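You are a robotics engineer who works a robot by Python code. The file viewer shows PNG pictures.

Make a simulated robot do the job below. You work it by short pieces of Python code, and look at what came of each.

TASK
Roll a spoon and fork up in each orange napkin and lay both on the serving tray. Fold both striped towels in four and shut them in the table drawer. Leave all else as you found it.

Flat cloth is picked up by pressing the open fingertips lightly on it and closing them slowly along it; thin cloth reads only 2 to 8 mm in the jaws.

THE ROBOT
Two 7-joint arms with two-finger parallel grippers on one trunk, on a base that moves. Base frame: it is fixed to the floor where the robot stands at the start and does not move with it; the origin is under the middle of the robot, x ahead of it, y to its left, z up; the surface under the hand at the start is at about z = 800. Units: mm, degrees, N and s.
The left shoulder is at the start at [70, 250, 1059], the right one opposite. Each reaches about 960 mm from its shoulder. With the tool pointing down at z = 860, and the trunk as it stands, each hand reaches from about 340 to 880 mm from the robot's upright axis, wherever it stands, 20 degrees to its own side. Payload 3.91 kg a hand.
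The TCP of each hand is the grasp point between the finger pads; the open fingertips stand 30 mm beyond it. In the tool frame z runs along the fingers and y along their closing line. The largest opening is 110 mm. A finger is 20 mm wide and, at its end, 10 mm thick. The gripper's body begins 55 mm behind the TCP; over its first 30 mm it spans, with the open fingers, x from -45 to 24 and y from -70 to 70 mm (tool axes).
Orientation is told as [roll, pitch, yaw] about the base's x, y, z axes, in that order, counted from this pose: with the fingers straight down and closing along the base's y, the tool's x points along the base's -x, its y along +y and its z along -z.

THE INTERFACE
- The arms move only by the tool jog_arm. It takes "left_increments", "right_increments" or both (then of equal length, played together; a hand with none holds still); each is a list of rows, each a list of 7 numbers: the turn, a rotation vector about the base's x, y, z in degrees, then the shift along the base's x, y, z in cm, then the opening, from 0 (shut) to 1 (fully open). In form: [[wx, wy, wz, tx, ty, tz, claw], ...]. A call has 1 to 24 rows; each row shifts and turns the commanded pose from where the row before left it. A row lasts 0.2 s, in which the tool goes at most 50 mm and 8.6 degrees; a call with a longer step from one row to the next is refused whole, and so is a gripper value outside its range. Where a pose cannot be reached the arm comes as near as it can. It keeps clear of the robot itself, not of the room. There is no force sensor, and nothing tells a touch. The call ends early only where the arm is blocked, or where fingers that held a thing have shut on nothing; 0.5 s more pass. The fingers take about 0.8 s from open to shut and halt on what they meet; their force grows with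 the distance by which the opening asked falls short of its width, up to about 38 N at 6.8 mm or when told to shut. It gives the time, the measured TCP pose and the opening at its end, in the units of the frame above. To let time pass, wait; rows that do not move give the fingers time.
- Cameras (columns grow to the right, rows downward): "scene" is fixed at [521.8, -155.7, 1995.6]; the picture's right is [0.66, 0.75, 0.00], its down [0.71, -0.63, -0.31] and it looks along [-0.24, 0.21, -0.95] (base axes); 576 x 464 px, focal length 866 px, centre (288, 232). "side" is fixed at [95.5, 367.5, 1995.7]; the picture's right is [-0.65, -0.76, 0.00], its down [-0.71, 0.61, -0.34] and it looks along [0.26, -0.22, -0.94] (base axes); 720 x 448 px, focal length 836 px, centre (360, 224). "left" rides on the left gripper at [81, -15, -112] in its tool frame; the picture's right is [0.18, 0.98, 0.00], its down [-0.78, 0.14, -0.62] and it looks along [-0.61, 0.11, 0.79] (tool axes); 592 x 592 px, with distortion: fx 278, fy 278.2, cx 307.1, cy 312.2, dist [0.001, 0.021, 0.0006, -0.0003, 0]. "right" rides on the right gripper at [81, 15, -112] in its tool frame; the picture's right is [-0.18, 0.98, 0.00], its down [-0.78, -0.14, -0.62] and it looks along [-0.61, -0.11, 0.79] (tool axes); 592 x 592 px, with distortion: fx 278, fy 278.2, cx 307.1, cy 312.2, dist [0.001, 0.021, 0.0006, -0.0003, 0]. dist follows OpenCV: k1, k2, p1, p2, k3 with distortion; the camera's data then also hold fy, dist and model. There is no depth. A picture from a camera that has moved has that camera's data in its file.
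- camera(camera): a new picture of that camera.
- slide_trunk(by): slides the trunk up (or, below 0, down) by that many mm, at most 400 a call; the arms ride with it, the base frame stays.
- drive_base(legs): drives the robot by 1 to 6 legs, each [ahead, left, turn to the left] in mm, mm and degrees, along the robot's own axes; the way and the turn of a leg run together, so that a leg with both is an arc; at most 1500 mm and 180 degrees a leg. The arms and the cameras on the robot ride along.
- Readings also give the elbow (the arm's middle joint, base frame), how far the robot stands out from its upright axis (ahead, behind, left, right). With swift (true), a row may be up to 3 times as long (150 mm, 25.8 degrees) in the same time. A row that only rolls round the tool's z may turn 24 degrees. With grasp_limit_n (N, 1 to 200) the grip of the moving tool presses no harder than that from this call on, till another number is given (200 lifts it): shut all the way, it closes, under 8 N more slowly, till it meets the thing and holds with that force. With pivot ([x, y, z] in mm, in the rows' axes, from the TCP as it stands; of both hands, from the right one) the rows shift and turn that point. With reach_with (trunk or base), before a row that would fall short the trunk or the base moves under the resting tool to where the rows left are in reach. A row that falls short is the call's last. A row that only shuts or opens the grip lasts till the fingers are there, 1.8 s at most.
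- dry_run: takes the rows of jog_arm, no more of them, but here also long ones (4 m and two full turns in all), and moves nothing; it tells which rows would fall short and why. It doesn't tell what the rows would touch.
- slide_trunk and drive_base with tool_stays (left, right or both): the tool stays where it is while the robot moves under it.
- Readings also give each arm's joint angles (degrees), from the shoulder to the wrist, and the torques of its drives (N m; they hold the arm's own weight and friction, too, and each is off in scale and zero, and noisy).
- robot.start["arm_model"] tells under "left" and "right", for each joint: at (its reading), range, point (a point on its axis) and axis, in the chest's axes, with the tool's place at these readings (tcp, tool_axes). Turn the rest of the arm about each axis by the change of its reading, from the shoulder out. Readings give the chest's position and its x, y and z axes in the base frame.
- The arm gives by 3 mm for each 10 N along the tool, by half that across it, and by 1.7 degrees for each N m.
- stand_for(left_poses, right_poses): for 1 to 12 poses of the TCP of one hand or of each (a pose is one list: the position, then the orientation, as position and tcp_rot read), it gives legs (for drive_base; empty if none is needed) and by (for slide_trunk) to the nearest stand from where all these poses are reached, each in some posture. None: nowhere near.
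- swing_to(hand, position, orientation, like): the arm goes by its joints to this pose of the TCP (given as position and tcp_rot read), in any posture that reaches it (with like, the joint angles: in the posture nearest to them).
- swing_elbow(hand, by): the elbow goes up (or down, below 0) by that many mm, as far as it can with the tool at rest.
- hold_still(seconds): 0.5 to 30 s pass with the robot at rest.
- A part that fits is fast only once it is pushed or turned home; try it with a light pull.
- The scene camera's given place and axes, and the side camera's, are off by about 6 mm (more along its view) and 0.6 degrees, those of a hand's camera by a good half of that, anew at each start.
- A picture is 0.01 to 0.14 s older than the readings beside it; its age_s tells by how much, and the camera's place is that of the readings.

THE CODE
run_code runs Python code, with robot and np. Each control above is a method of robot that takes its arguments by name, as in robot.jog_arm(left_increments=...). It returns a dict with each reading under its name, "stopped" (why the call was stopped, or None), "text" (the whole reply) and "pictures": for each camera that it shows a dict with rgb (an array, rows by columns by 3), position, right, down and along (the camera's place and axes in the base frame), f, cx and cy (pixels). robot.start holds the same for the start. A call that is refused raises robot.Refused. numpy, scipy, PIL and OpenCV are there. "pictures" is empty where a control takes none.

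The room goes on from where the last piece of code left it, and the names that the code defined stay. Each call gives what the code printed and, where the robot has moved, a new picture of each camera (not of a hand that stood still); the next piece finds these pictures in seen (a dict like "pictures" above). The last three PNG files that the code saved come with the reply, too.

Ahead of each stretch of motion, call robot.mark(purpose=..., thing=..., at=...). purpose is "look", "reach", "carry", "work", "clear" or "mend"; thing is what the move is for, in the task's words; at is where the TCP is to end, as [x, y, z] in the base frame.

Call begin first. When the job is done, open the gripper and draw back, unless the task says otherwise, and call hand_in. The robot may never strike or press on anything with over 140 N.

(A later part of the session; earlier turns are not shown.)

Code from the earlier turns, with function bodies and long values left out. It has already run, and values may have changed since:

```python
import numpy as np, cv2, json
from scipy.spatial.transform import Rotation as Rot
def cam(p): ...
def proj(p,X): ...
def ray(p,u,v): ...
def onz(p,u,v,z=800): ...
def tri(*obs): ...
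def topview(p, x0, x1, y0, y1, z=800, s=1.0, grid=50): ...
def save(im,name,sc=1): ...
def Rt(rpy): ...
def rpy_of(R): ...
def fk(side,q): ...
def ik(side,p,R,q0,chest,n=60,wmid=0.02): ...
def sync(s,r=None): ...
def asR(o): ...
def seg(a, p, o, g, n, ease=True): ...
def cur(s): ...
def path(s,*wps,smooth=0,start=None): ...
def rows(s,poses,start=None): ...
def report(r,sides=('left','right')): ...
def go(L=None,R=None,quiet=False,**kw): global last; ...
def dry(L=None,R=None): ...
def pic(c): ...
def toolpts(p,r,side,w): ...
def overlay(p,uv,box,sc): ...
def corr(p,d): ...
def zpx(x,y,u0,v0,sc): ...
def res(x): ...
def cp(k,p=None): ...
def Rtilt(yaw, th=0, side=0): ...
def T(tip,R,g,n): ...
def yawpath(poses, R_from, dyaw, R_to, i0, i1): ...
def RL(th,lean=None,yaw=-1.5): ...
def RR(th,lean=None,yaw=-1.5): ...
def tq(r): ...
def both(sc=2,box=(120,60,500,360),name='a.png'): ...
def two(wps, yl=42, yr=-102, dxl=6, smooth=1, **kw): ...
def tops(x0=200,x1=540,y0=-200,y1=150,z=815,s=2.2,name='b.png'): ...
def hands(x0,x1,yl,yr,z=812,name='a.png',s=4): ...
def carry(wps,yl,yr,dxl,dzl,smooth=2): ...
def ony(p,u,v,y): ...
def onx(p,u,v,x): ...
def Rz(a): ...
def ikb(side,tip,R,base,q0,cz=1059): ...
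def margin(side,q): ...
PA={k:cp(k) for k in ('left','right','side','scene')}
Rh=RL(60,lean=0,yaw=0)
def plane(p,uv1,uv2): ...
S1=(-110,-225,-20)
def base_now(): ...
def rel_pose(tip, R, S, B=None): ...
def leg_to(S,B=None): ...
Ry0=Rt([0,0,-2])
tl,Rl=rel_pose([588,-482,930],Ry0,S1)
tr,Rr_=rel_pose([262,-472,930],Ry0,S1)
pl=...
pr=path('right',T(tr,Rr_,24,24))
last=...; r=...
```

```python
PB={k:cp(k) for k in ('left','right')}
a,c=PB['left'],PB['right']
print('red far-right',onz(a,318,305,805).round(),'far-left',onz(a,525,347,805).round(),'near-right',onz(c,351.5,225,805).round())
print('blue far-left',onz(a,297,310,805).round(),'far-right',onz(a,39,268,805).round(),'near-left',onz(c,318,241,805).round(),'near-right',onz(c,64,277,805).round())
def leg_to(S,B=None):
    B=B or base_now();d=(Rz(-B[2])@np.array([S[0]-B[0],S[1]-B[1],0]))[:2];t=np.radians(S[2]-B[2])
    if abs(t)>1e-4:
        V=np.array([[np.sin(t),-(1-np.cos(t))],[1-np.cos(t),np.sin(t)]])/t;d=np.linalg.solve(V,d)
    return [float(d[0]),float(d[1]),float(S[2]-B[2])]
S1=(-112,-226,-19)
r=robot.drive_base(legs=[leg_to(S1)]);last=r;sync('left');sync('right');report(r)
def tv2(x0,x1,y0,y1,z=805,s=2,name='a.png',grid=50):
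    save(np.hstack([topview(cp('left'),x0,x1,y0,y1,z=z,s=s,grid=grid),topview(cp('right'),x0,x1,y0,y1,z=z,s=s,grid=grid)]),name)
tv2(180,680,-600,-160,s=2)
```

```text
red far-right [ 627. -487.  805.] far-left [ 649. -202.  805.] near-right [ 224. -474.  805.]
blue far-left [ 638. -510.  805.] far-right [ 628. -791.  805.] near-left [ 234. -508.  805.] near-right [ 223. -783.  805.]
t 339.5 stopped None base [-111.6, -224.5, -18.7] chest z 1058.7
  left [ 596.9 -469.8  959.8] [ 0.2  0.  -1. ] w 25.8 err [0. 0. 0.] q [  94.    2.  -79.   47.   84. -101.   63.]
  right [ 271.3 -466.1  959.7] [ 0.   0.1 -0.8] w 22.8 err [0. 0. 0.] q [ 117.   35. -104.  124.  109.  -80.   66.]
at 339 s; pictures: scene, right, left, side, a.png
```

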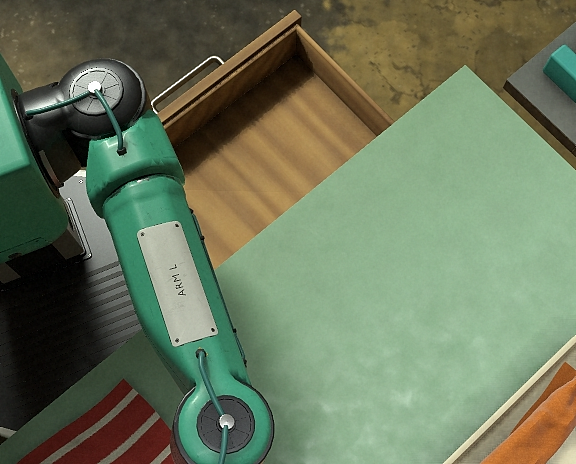

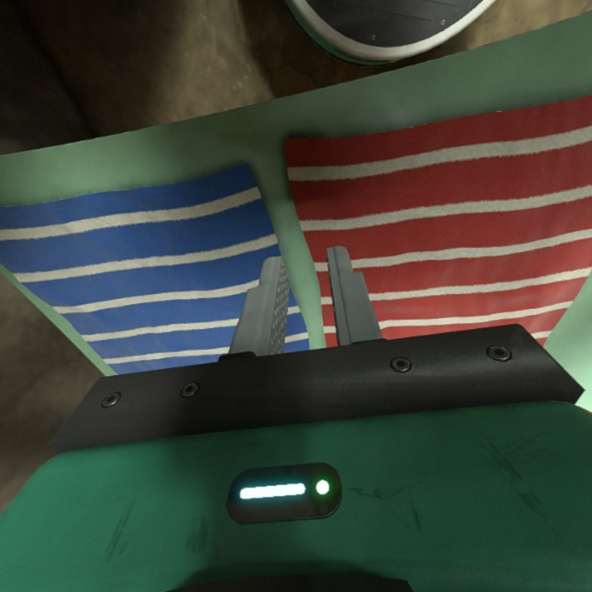

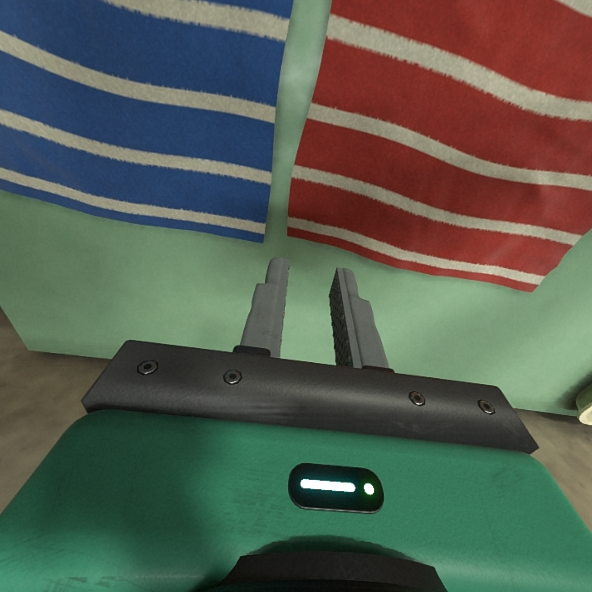

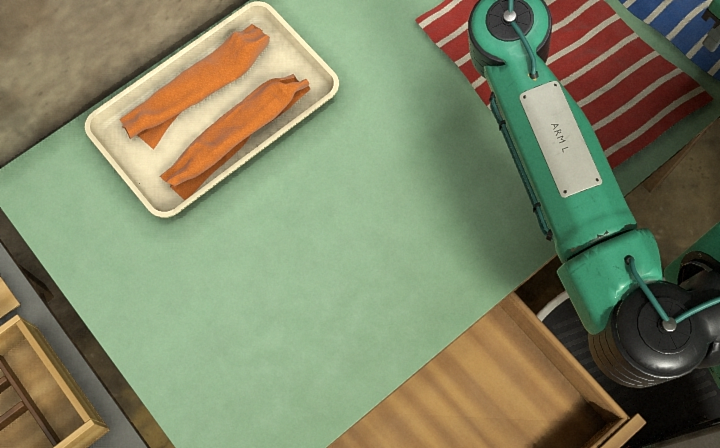

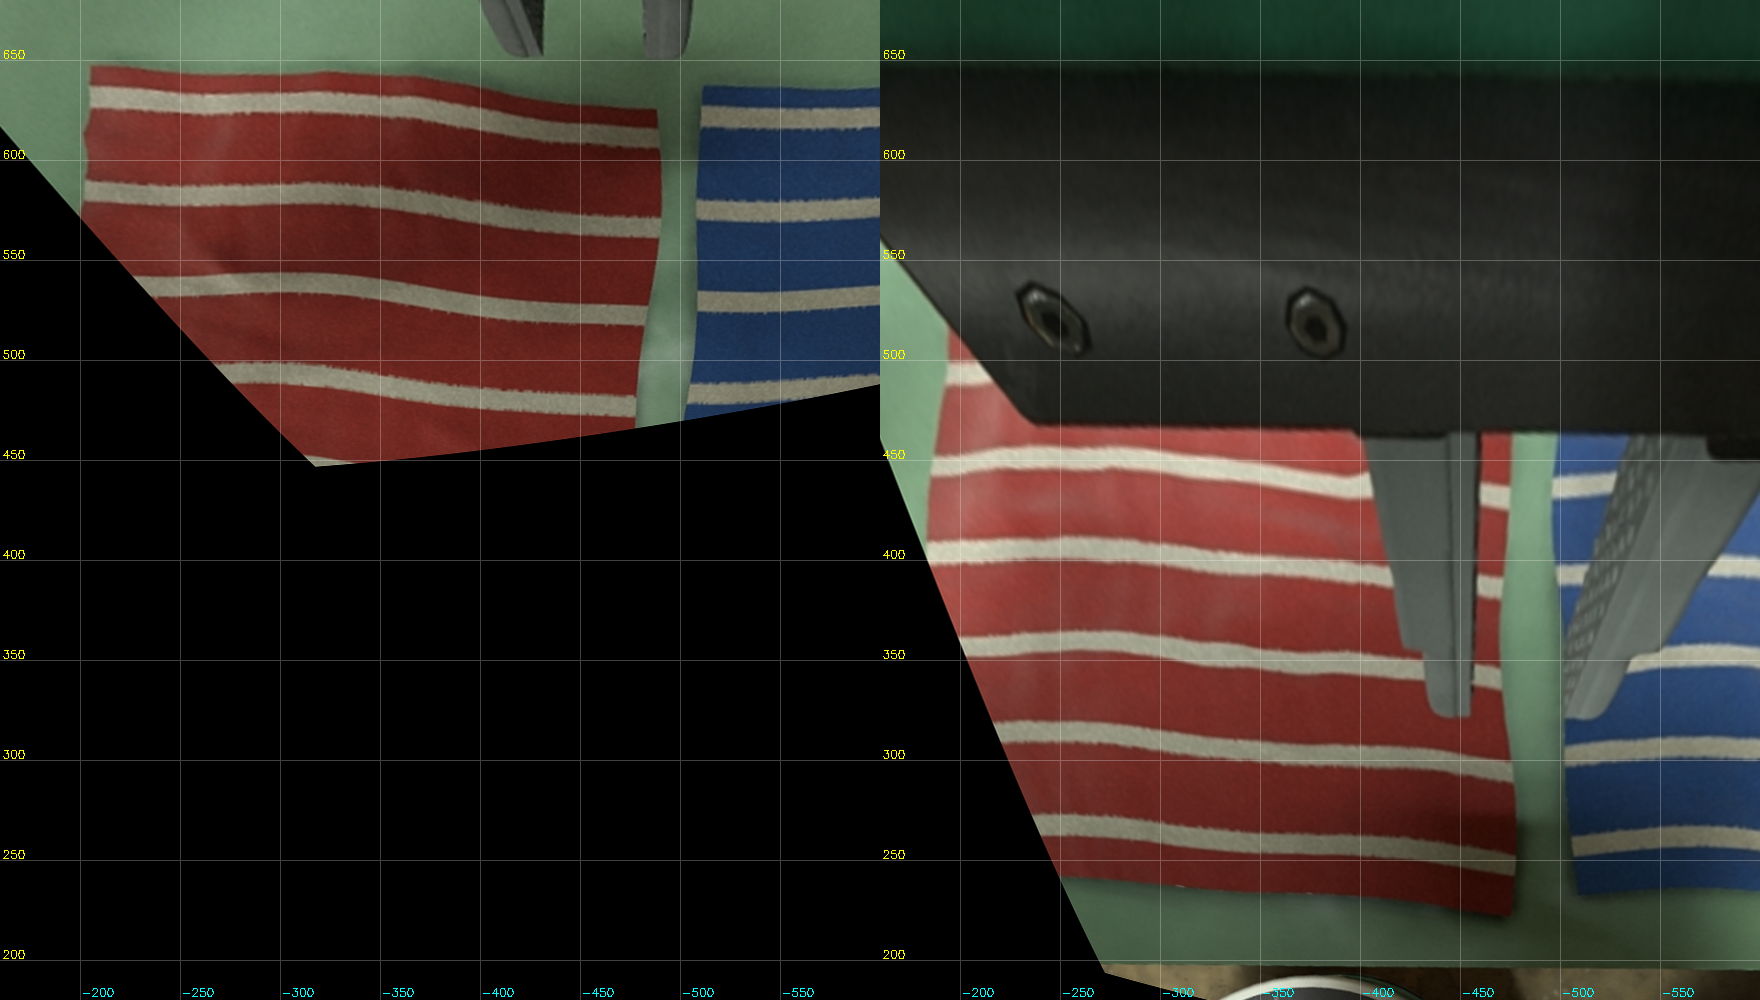

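```python
def RY(side,yaw=-2,th=0): return Rz(yaw)@Rtilt(0,th,side)
robot.mark(purpose='reach',thing='red striped towel',at=[256,-470,832])
pl=path('left',T([592,-481.5,822],RY(4),22,5),T([592,-481.5,802],RY(4),22,3))
pr=path('right',T([256,-469.5,822],RY(4),22,5),T([256,-469.5,802],RY(4),22,3))
go(L=pl,R=pr,grasp_limit_n=30)
both(3,(180,130,440,360),'c.png')
```

```text
t 341.5 stopped None base [-111.6, -224.4, -18.7] chest z 1058.8
  left [ 590.4 -484.1  833.8] [ 3.8  0.1 -2.3] w 22.5 err [-1.5 -0.5  1.9] q [ 84.  -2. -82.  43.  78. -94.  61.]
  right [ 255.1 -471.5  833.1] [ 3.8 -0.1 -2.2] w 22.8 err [-0.8  0.1  1.2] q [ 105.   38. -112.  128.   92.  -69.   71.]
at 341 s; pictures: scene, right, left, side, c.png
```

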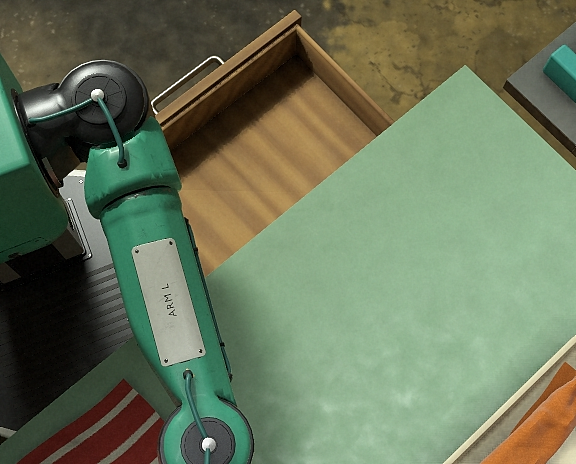

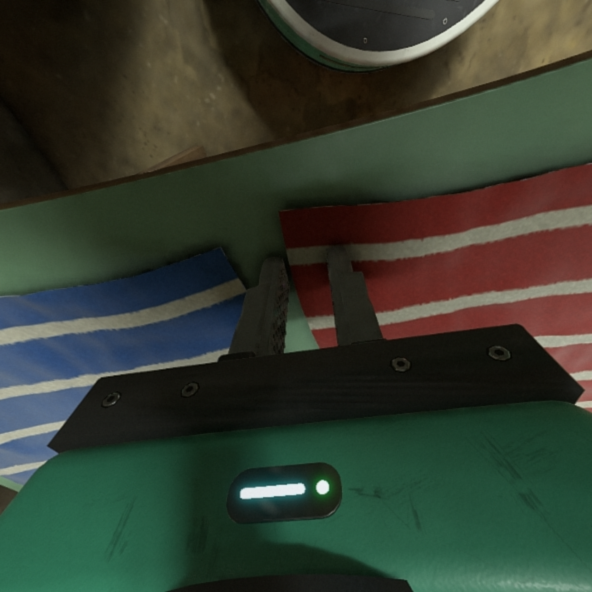

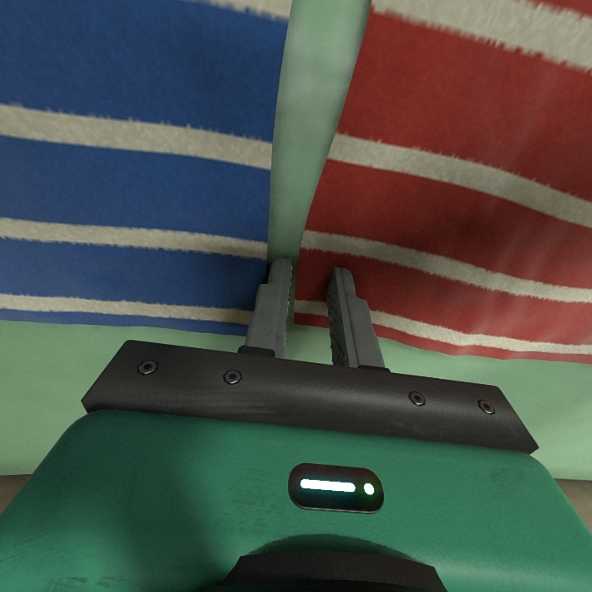

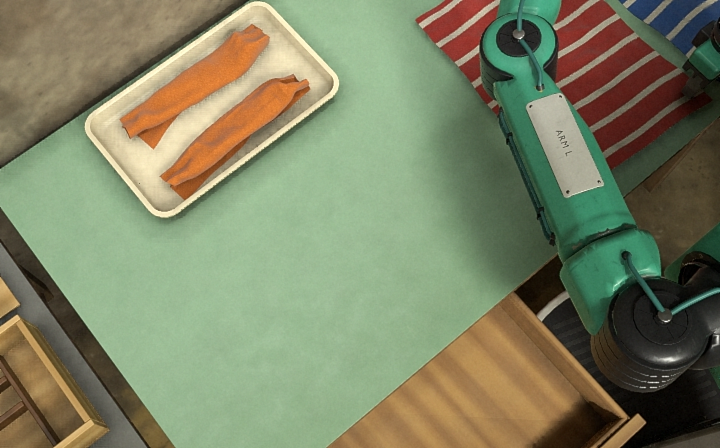

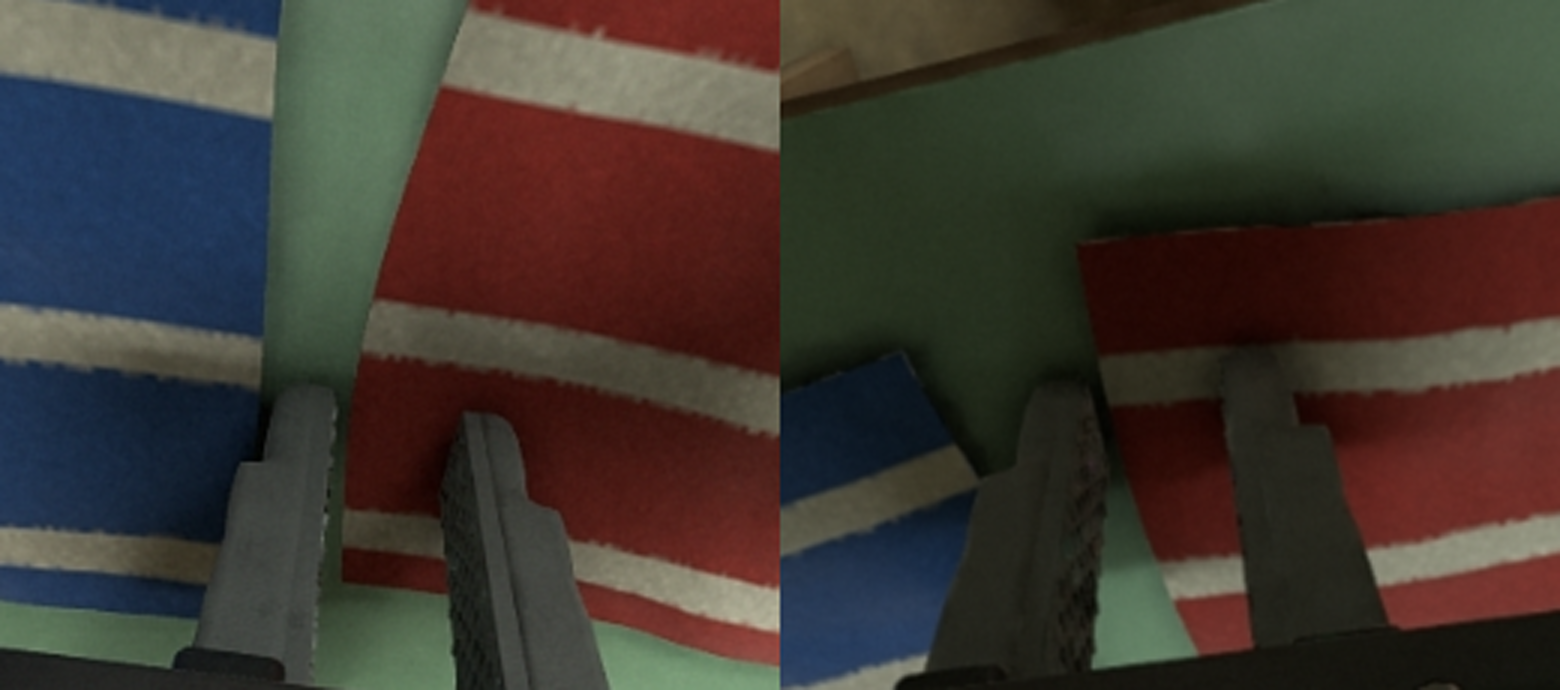

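```python
pl=path('left',T([592,-481,800.7],RY(4),22,1),T([592,-471.5,800.3],RY(4),0,6))
pr=path('right',T([256,-469,800.3],RY(4),22,1),T([256,-459.5,799.9],RY(4),0,6))
go(L=pl,R=pr)
both(3,(180,130,440,360),'c.png')
def foldpath(p0,p1,h,R_a,R_b,n=14,zend=None):
    # tips from p0 to p1 over a rounded triangle of height h
    p0=np.array(p0,float);p1=np.array(p1,float);out=[]
    rv=Rot.from_matrix(R_b@R_a.T).as_rotvec()
    for i in range(1,n+1):
        u=i/n;t=0.6*u+0.4*u*u*(3-2*u)
        tip=p0+(p1-p0)*t;tip[2]+=h*np.sin(np.pi*t)**0.9 if i<n else 0
        w=np.clip((t-0.15)/0.75,0,1);R=Rot.from_rotvec(rv*w).as_matrix()@R_a
        out.append((tip-30*R[:,2],R,0.0))
    return out
for sd in (-35,-20,0):
    pl=foldpath([592,-471.5,803],[613,-226,818],100,RY(4),RY(sd),16);pr=foldpath([256,-459.5,803],[276,-215,818],100,RY(4),RY(sd),16)
    print(sd);dry(L=pl,R=pr)
```

```text
t 343.2 stopped None base [-111.6, -224.5, -18.7] chest z 1060.0
  left [ 590.  -474.6  834.2] [ 4.   0.  -2.2] w 0.0 err [-1.9 -1.   4. ] q [ 85.  -0. -84.  46.  80. -94.  62.]
  right [ 254.8 -462.6  833.4] [ 3.8 -0.3 -2.2] w 0.0 err [-1.1 -1.   3.6] q [ 104.   36. -112.  128.   92.  -69.   72.]
-35
every row is in reach
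-20
every row is in reach
0
every row is in reach
at 343 s; pictures: scene, right, left, side, c.png
```

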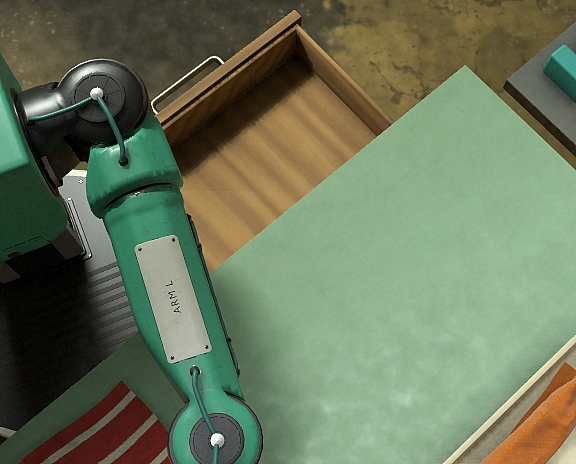

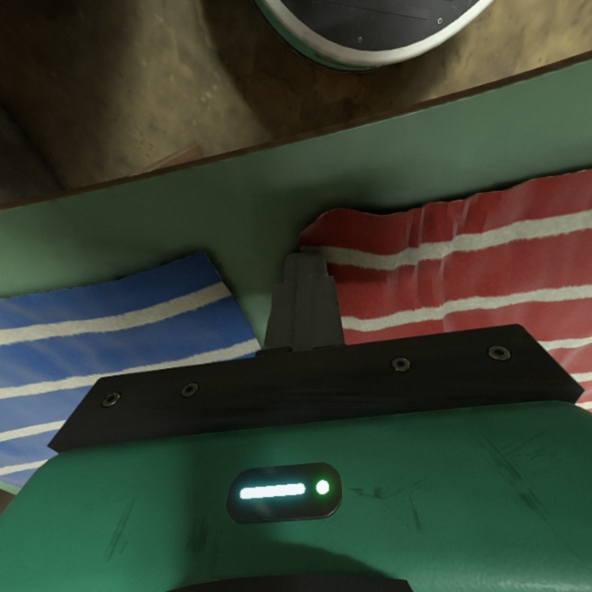

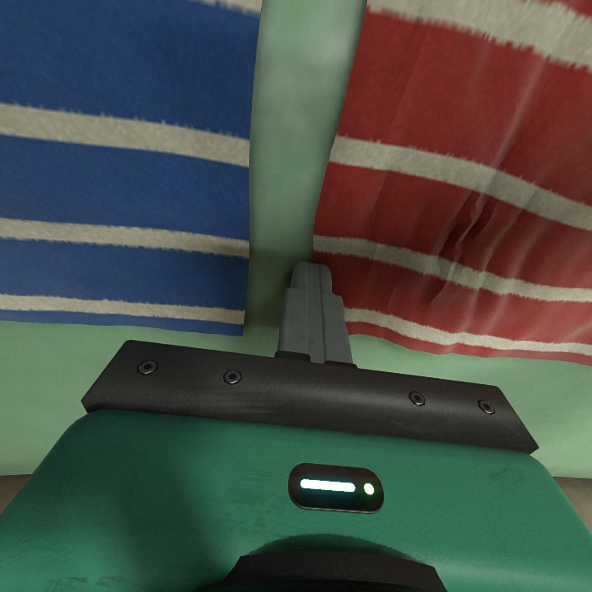

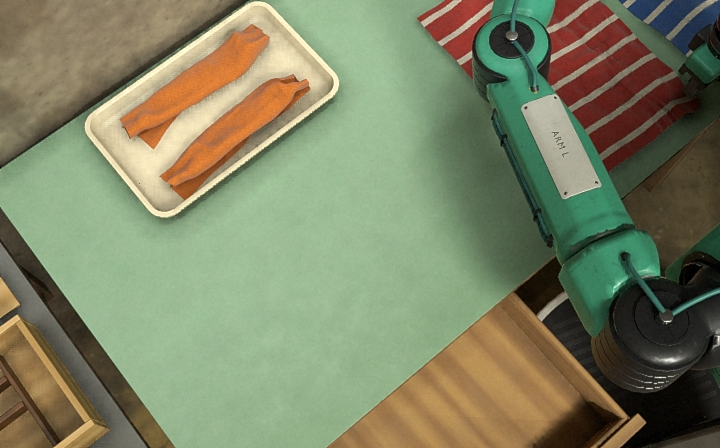

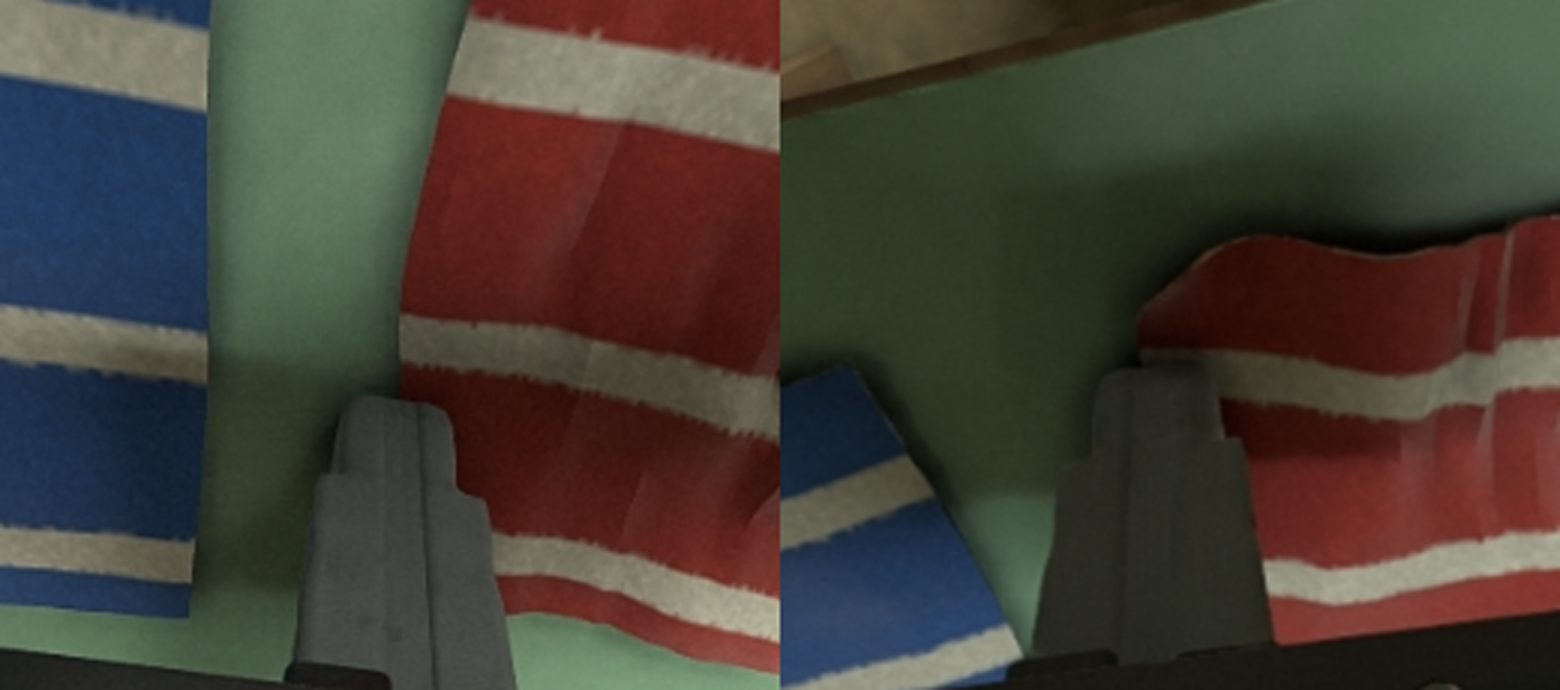

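```python
robot.mark(purpose='mend',thing='red striped towel',at=[256,-454,832])
pl=path('left',T([592,-473,815],RY(2),14,2),T([593,-453.5,814],RY(0),26,2),T([593,-453.5,801.5],RY(0),26,2))
pr=path('right',T([256,-461,815],RY(2),14,2),T([257,-442,814],RY(0),26,2),T([257,-442,801],RY(0),26,2))
go(L=pl,R=pr)
im1=np.hstack([pic('left')['rgb'][130:360,180:440],pic('right')['rgb'][130:360,180:440]]);save(im1,'a.png',3)
```

```text
t 344.8 stopped None base [-111.6, -224.5, -18.7] chest z 1058.7
  left [ 591.6 -453.3  833.8] [-0.1 -0.3 -2.1] w 26.1 err [-1.4  0.2  2.3] q [ 83.   6. -81.  54.  80. -92.  64.]
  right [ 255.9 -442.   833.6] [ 0.  -0.2 -2.2] w 25.8 err [-1.1  0.   2.6] q [ 106.   30. -112.  127.   92.  -71.   77.]
at 345 s; pictures: scene, right, left, side, a.png
```

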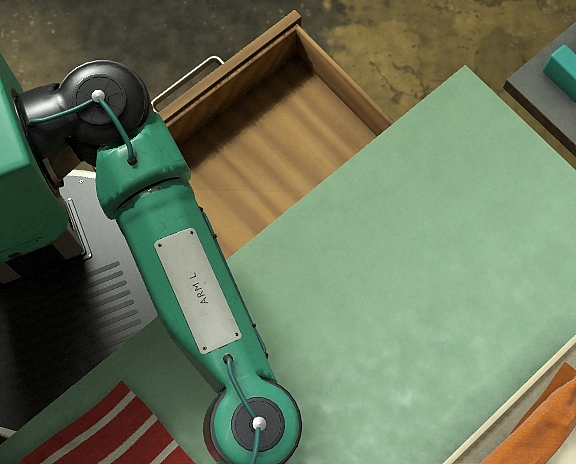

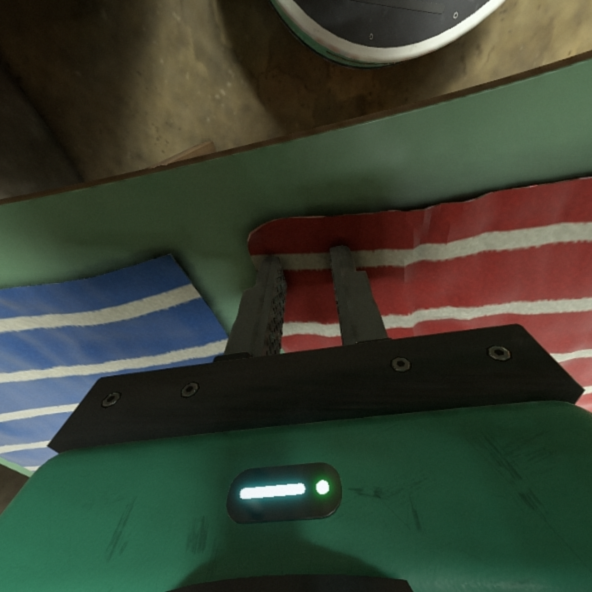

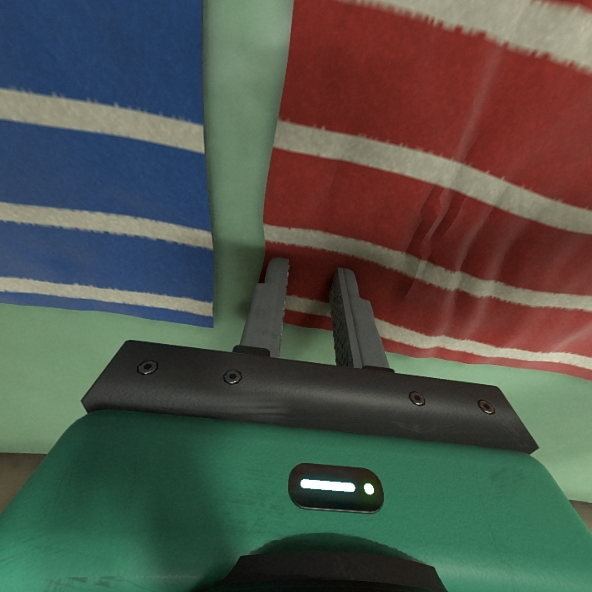

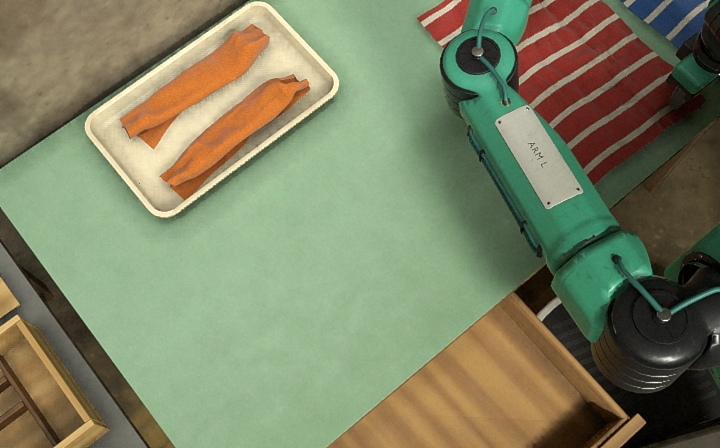

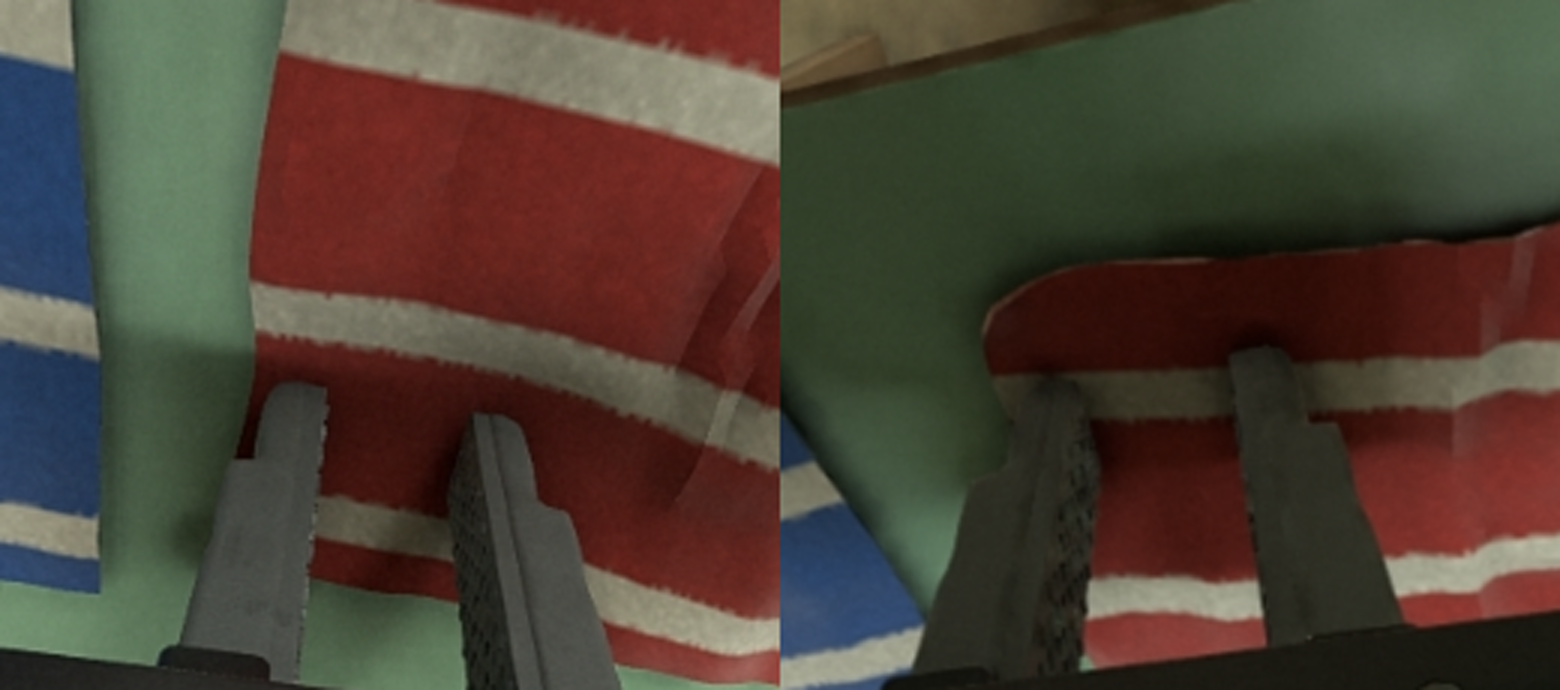

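```python
pl=path('left',T([593,-457,809],RY(0),26,1),T([593,-461,807],RY(0),26,1),T([593,-461,801],RY(0),26,2),T([593,-467,801],RY(0),0,7))
pr=path('right',T([257,-446,809],RY(0),26,1),T([257,-450,807],RY(0),26,1),T([257,-450,800.8],RY(0),26,2),T([257,-456,800.8],RY(0),0,7))
go(L=pl,R=pr)
both(3,(180,130,440,360),'c.png')
```

```text
t 348.6 stopped None base [-111.6, -224.5, -18.7] chest z 1058.5
  left [ 592.1 -466.6  834.2] [-0.2 -0.1 -1.9] w 0.0 err [-0.9  0.4  3.2] q [ 83.   4. -81.  51.  79. -92.  64.]
  right [ 256.  -455.8  833.5] [ 0.3 -0.2 -2.1] w 0.0 err [-1.   0.2  2.7] q [ 106.   33. -112.  128.   92.  -71.   75.]
at 349 s; pictures: scene, right, left, side, c.png
```

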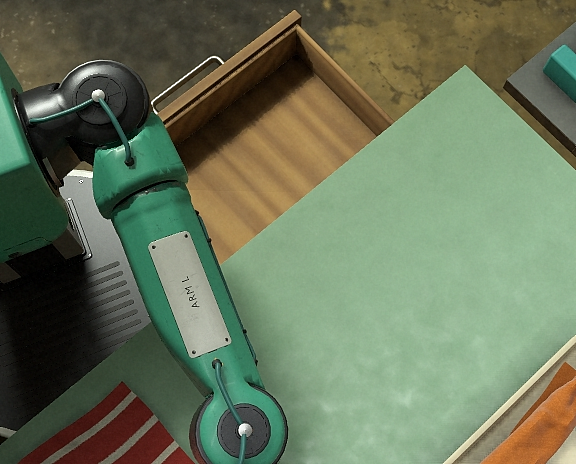

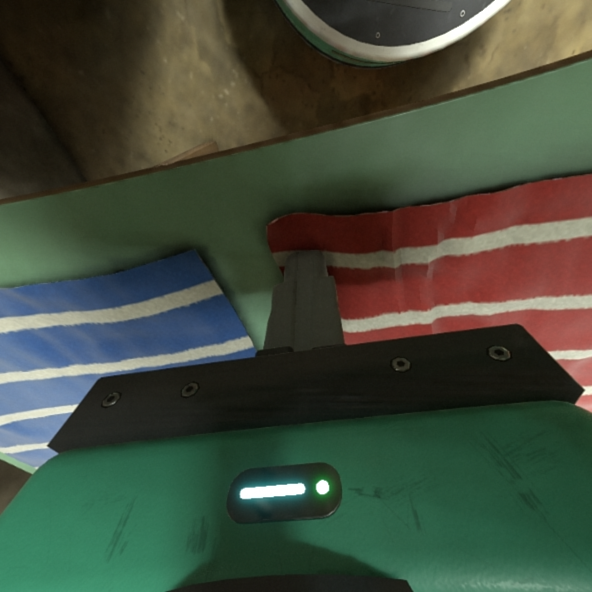

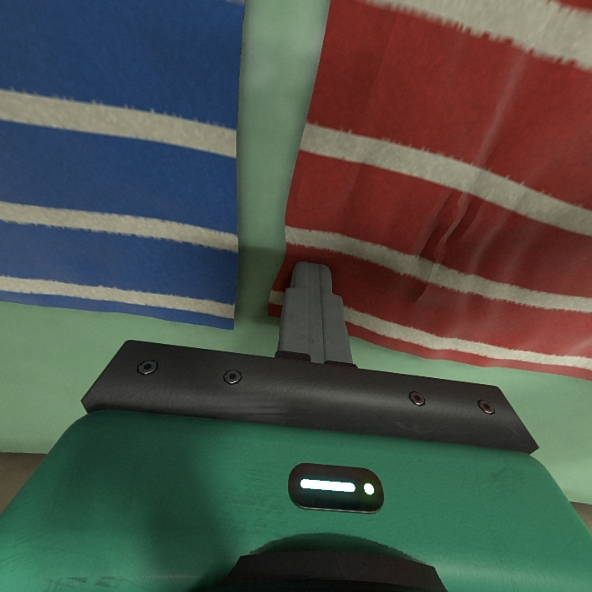

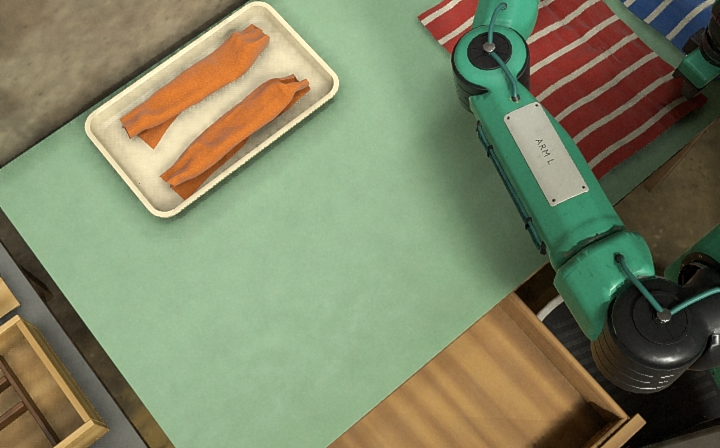

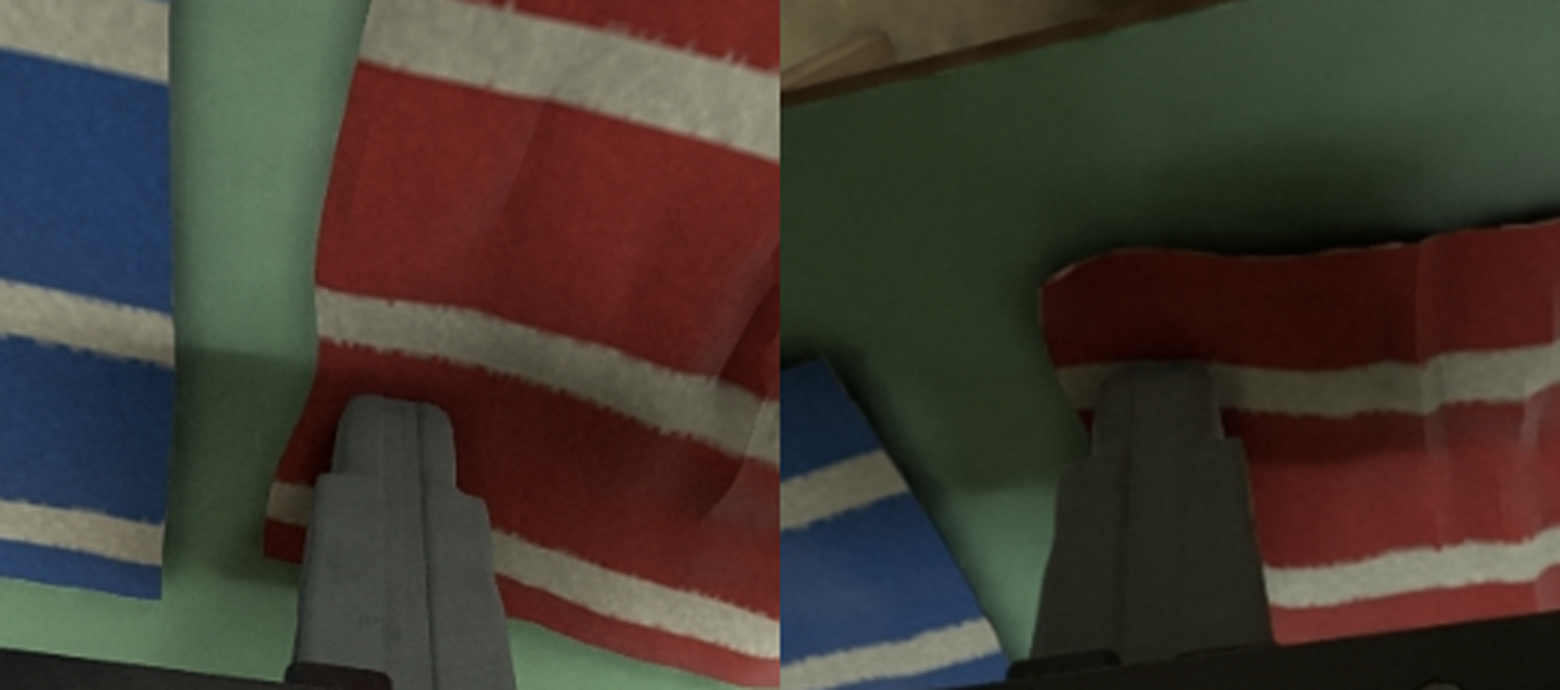

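```python
save(np.hstack([topview(cp('left'),520,660,-530,-390,z=804,s=6,grid=10),topview(cp('right'),200,340,-530,-390,z=804,s=6,grid=10)]),'a.png')
tq(last)
```

```text
tq [25.97, -1.58, 6.12, 1.21, -0.1, 0.21, -0.04] [14.73, 1.41, 8.08, 0.23, 0.08, -0.38, 0.12]
at 349 s; pictures: a.png
```

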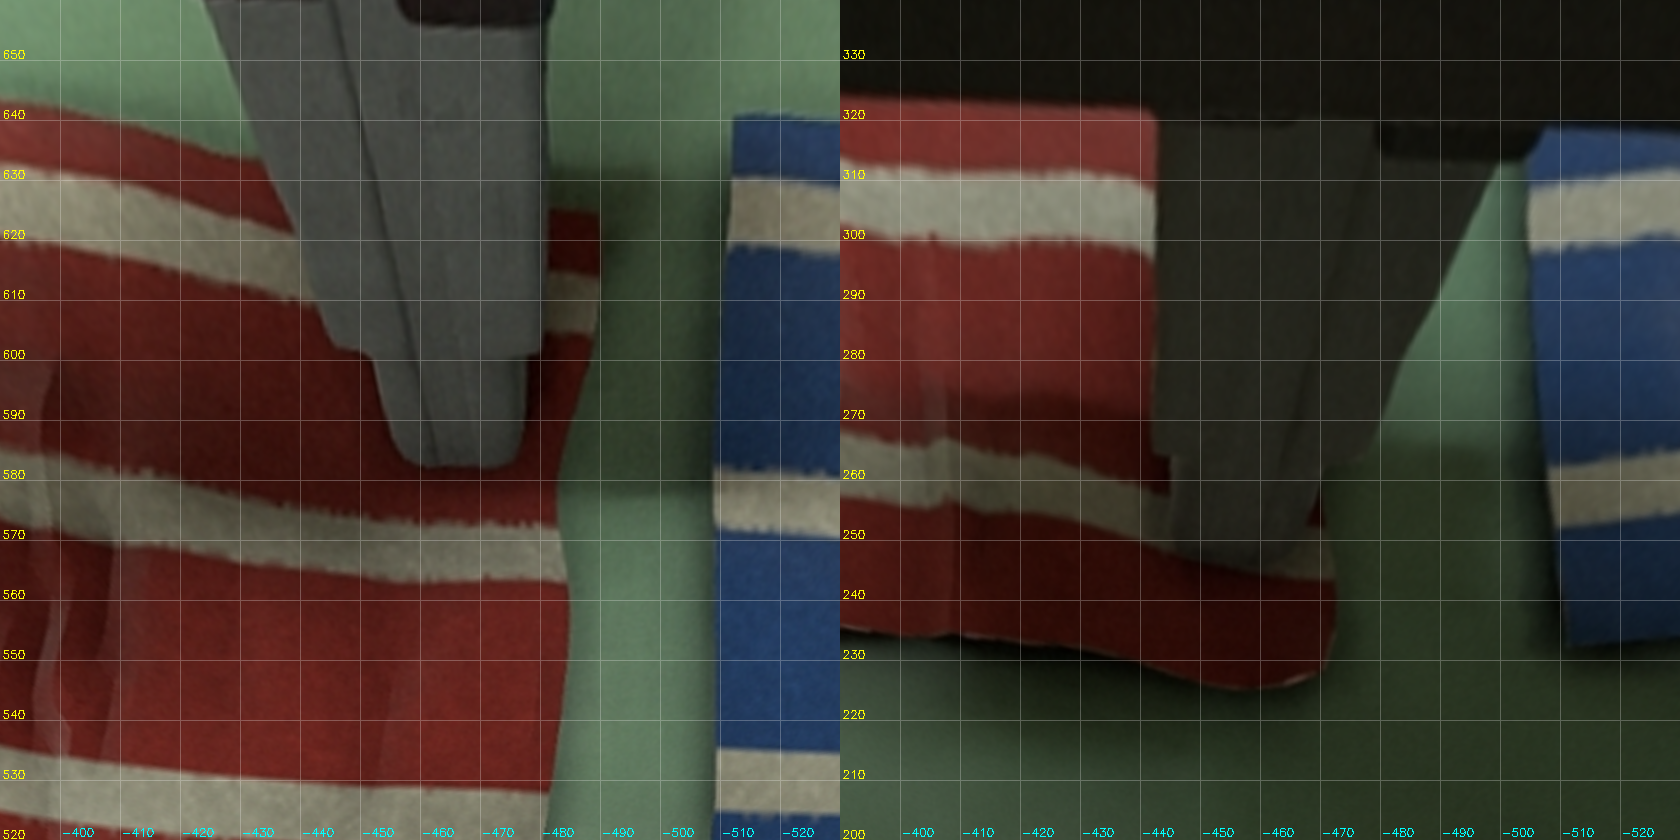

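```python
Ra=RY(1.2)
pl=path('left',T([593,-468,812],Ra,0,1),T([593,-471.5,814],Ra,36,3),T([593,-471.5,799.5],Ra,36,3),T([593,-455,799.5],Ra,0,9))
pr=path('right',T([257,-456,812],Ra,0,1),T([259,-455.5,814],Ra,36,3),T([259,-455.5,799.2],Ra,36,3),T([259,-439,799.2],Ra,0,9))
go(L=pl,R=pr,grasp_limit_n=200)
both(3,(180,130,440,360),'c.png')
```

```text
t 352.2 stopped None base [-111.6, -224.5, -18.7] chest z 1059.1
  left [ 591.1 -456.2  833.9] [ 0.9 -0.5 -2.2] w 3.3 err [-1.9 -0.6  4.4] q [ 84.   5. -82.  53.  80. -92.  64.]
  right [ 259.  -441.1  833.4] [ 1.  -0.1 -2.1] w 3.9 err [ 0.  -1.5  4.2] q [ 105.   31. -112.  127.   92.  -70.   76.]
at 352 s; pictures: scene, right, left, side, c.png
```

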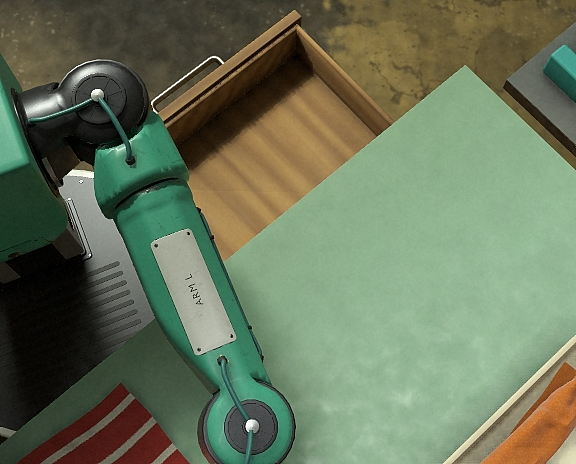

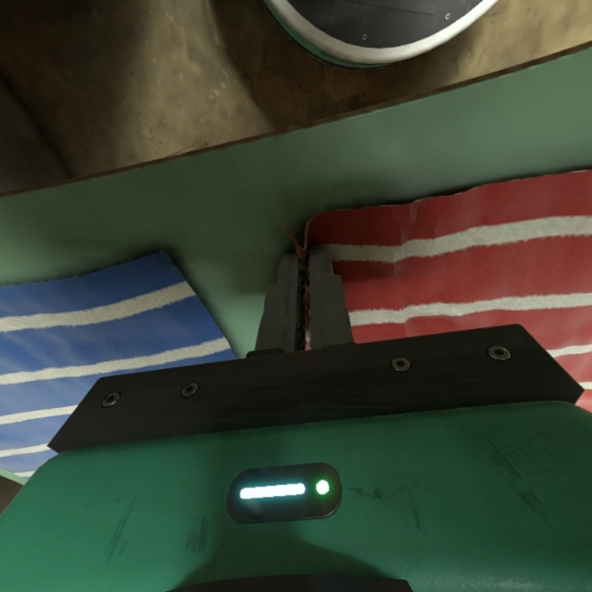

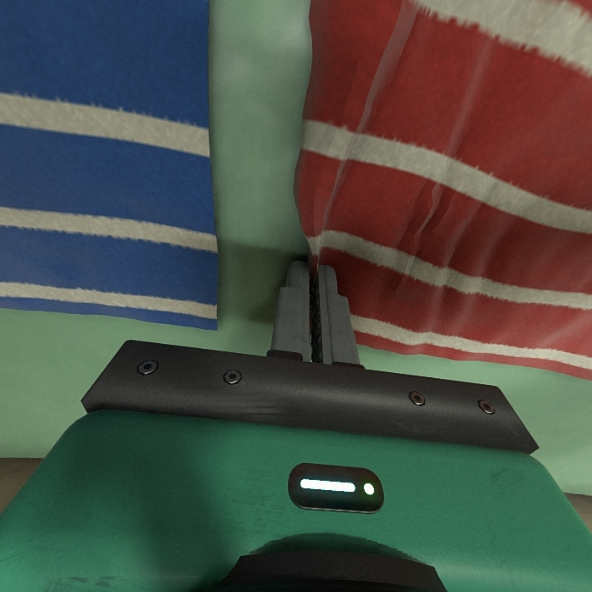

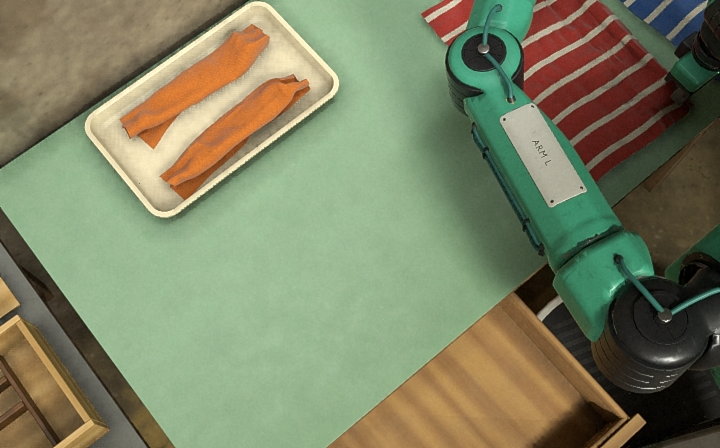

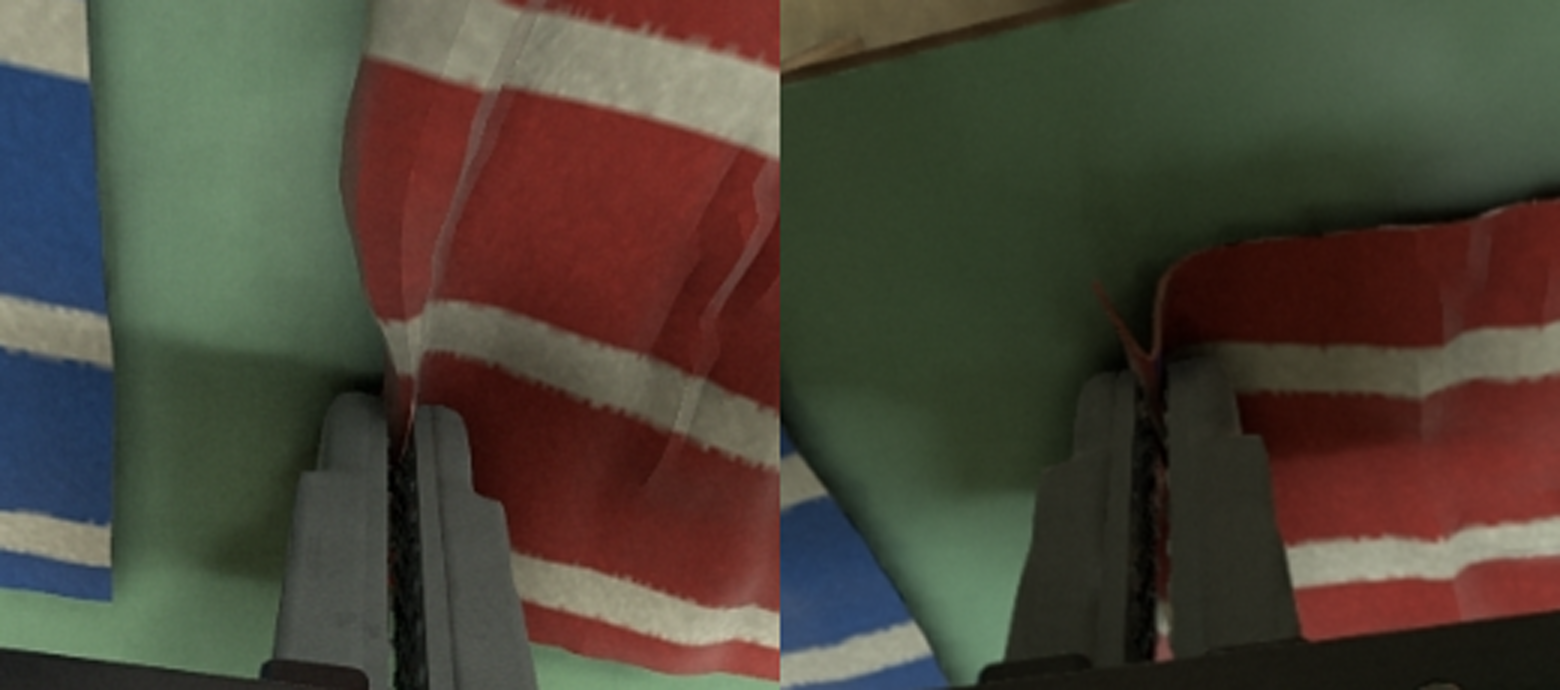

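```python
print('far-left',onz(cp('side'),421,14,805).round(),'was',onz(PA['side'],416,20,805).round(),'near-left',onz(cp('scene'),121.5,383,805).round(),'was',onz(PA['scene'],124,378.5,805).round())
robot.mark(purpose='work',thing='red striped towel',at=[277,-215,848])
pl=foldpath([593,-455,803],[613,-240,838],88,Ra,RY(-25),16);pr=foldpath([259,-439,803],[279,-226,838],88,Ra,RY(-25),16)
go(L=pl,R=pr)
both(2,(60,60,560,400),'c.png')
tv2(180,680,-420,-140,s=2)
```

```text
far-left [ 643. -229.  805.] was [ 639. -215.  805.] near-left [ 240. -210.  805.] was [ 238. -203.  805.]
t 356.7 stopped None base [-111.6, -224.4, -18.7] chest z 1059.1
  left [ 612.  -227.   865.9] [-25.   0.  -2.] w 2.4 err [-1.4  0.3  0.7] q [ 73.  45. -67.  87.  91. -79.  55.]
  right [ 278.7 -213.6  865.3] [-25.   -0.1  -2.2] w 3.3 err [-0.7 -0.3  0.1] q [ 113.  -17. -108.   99.  110.  -88.   91.]
at 357 s; pictures: scene, right, left, side, c.png, a.png
```

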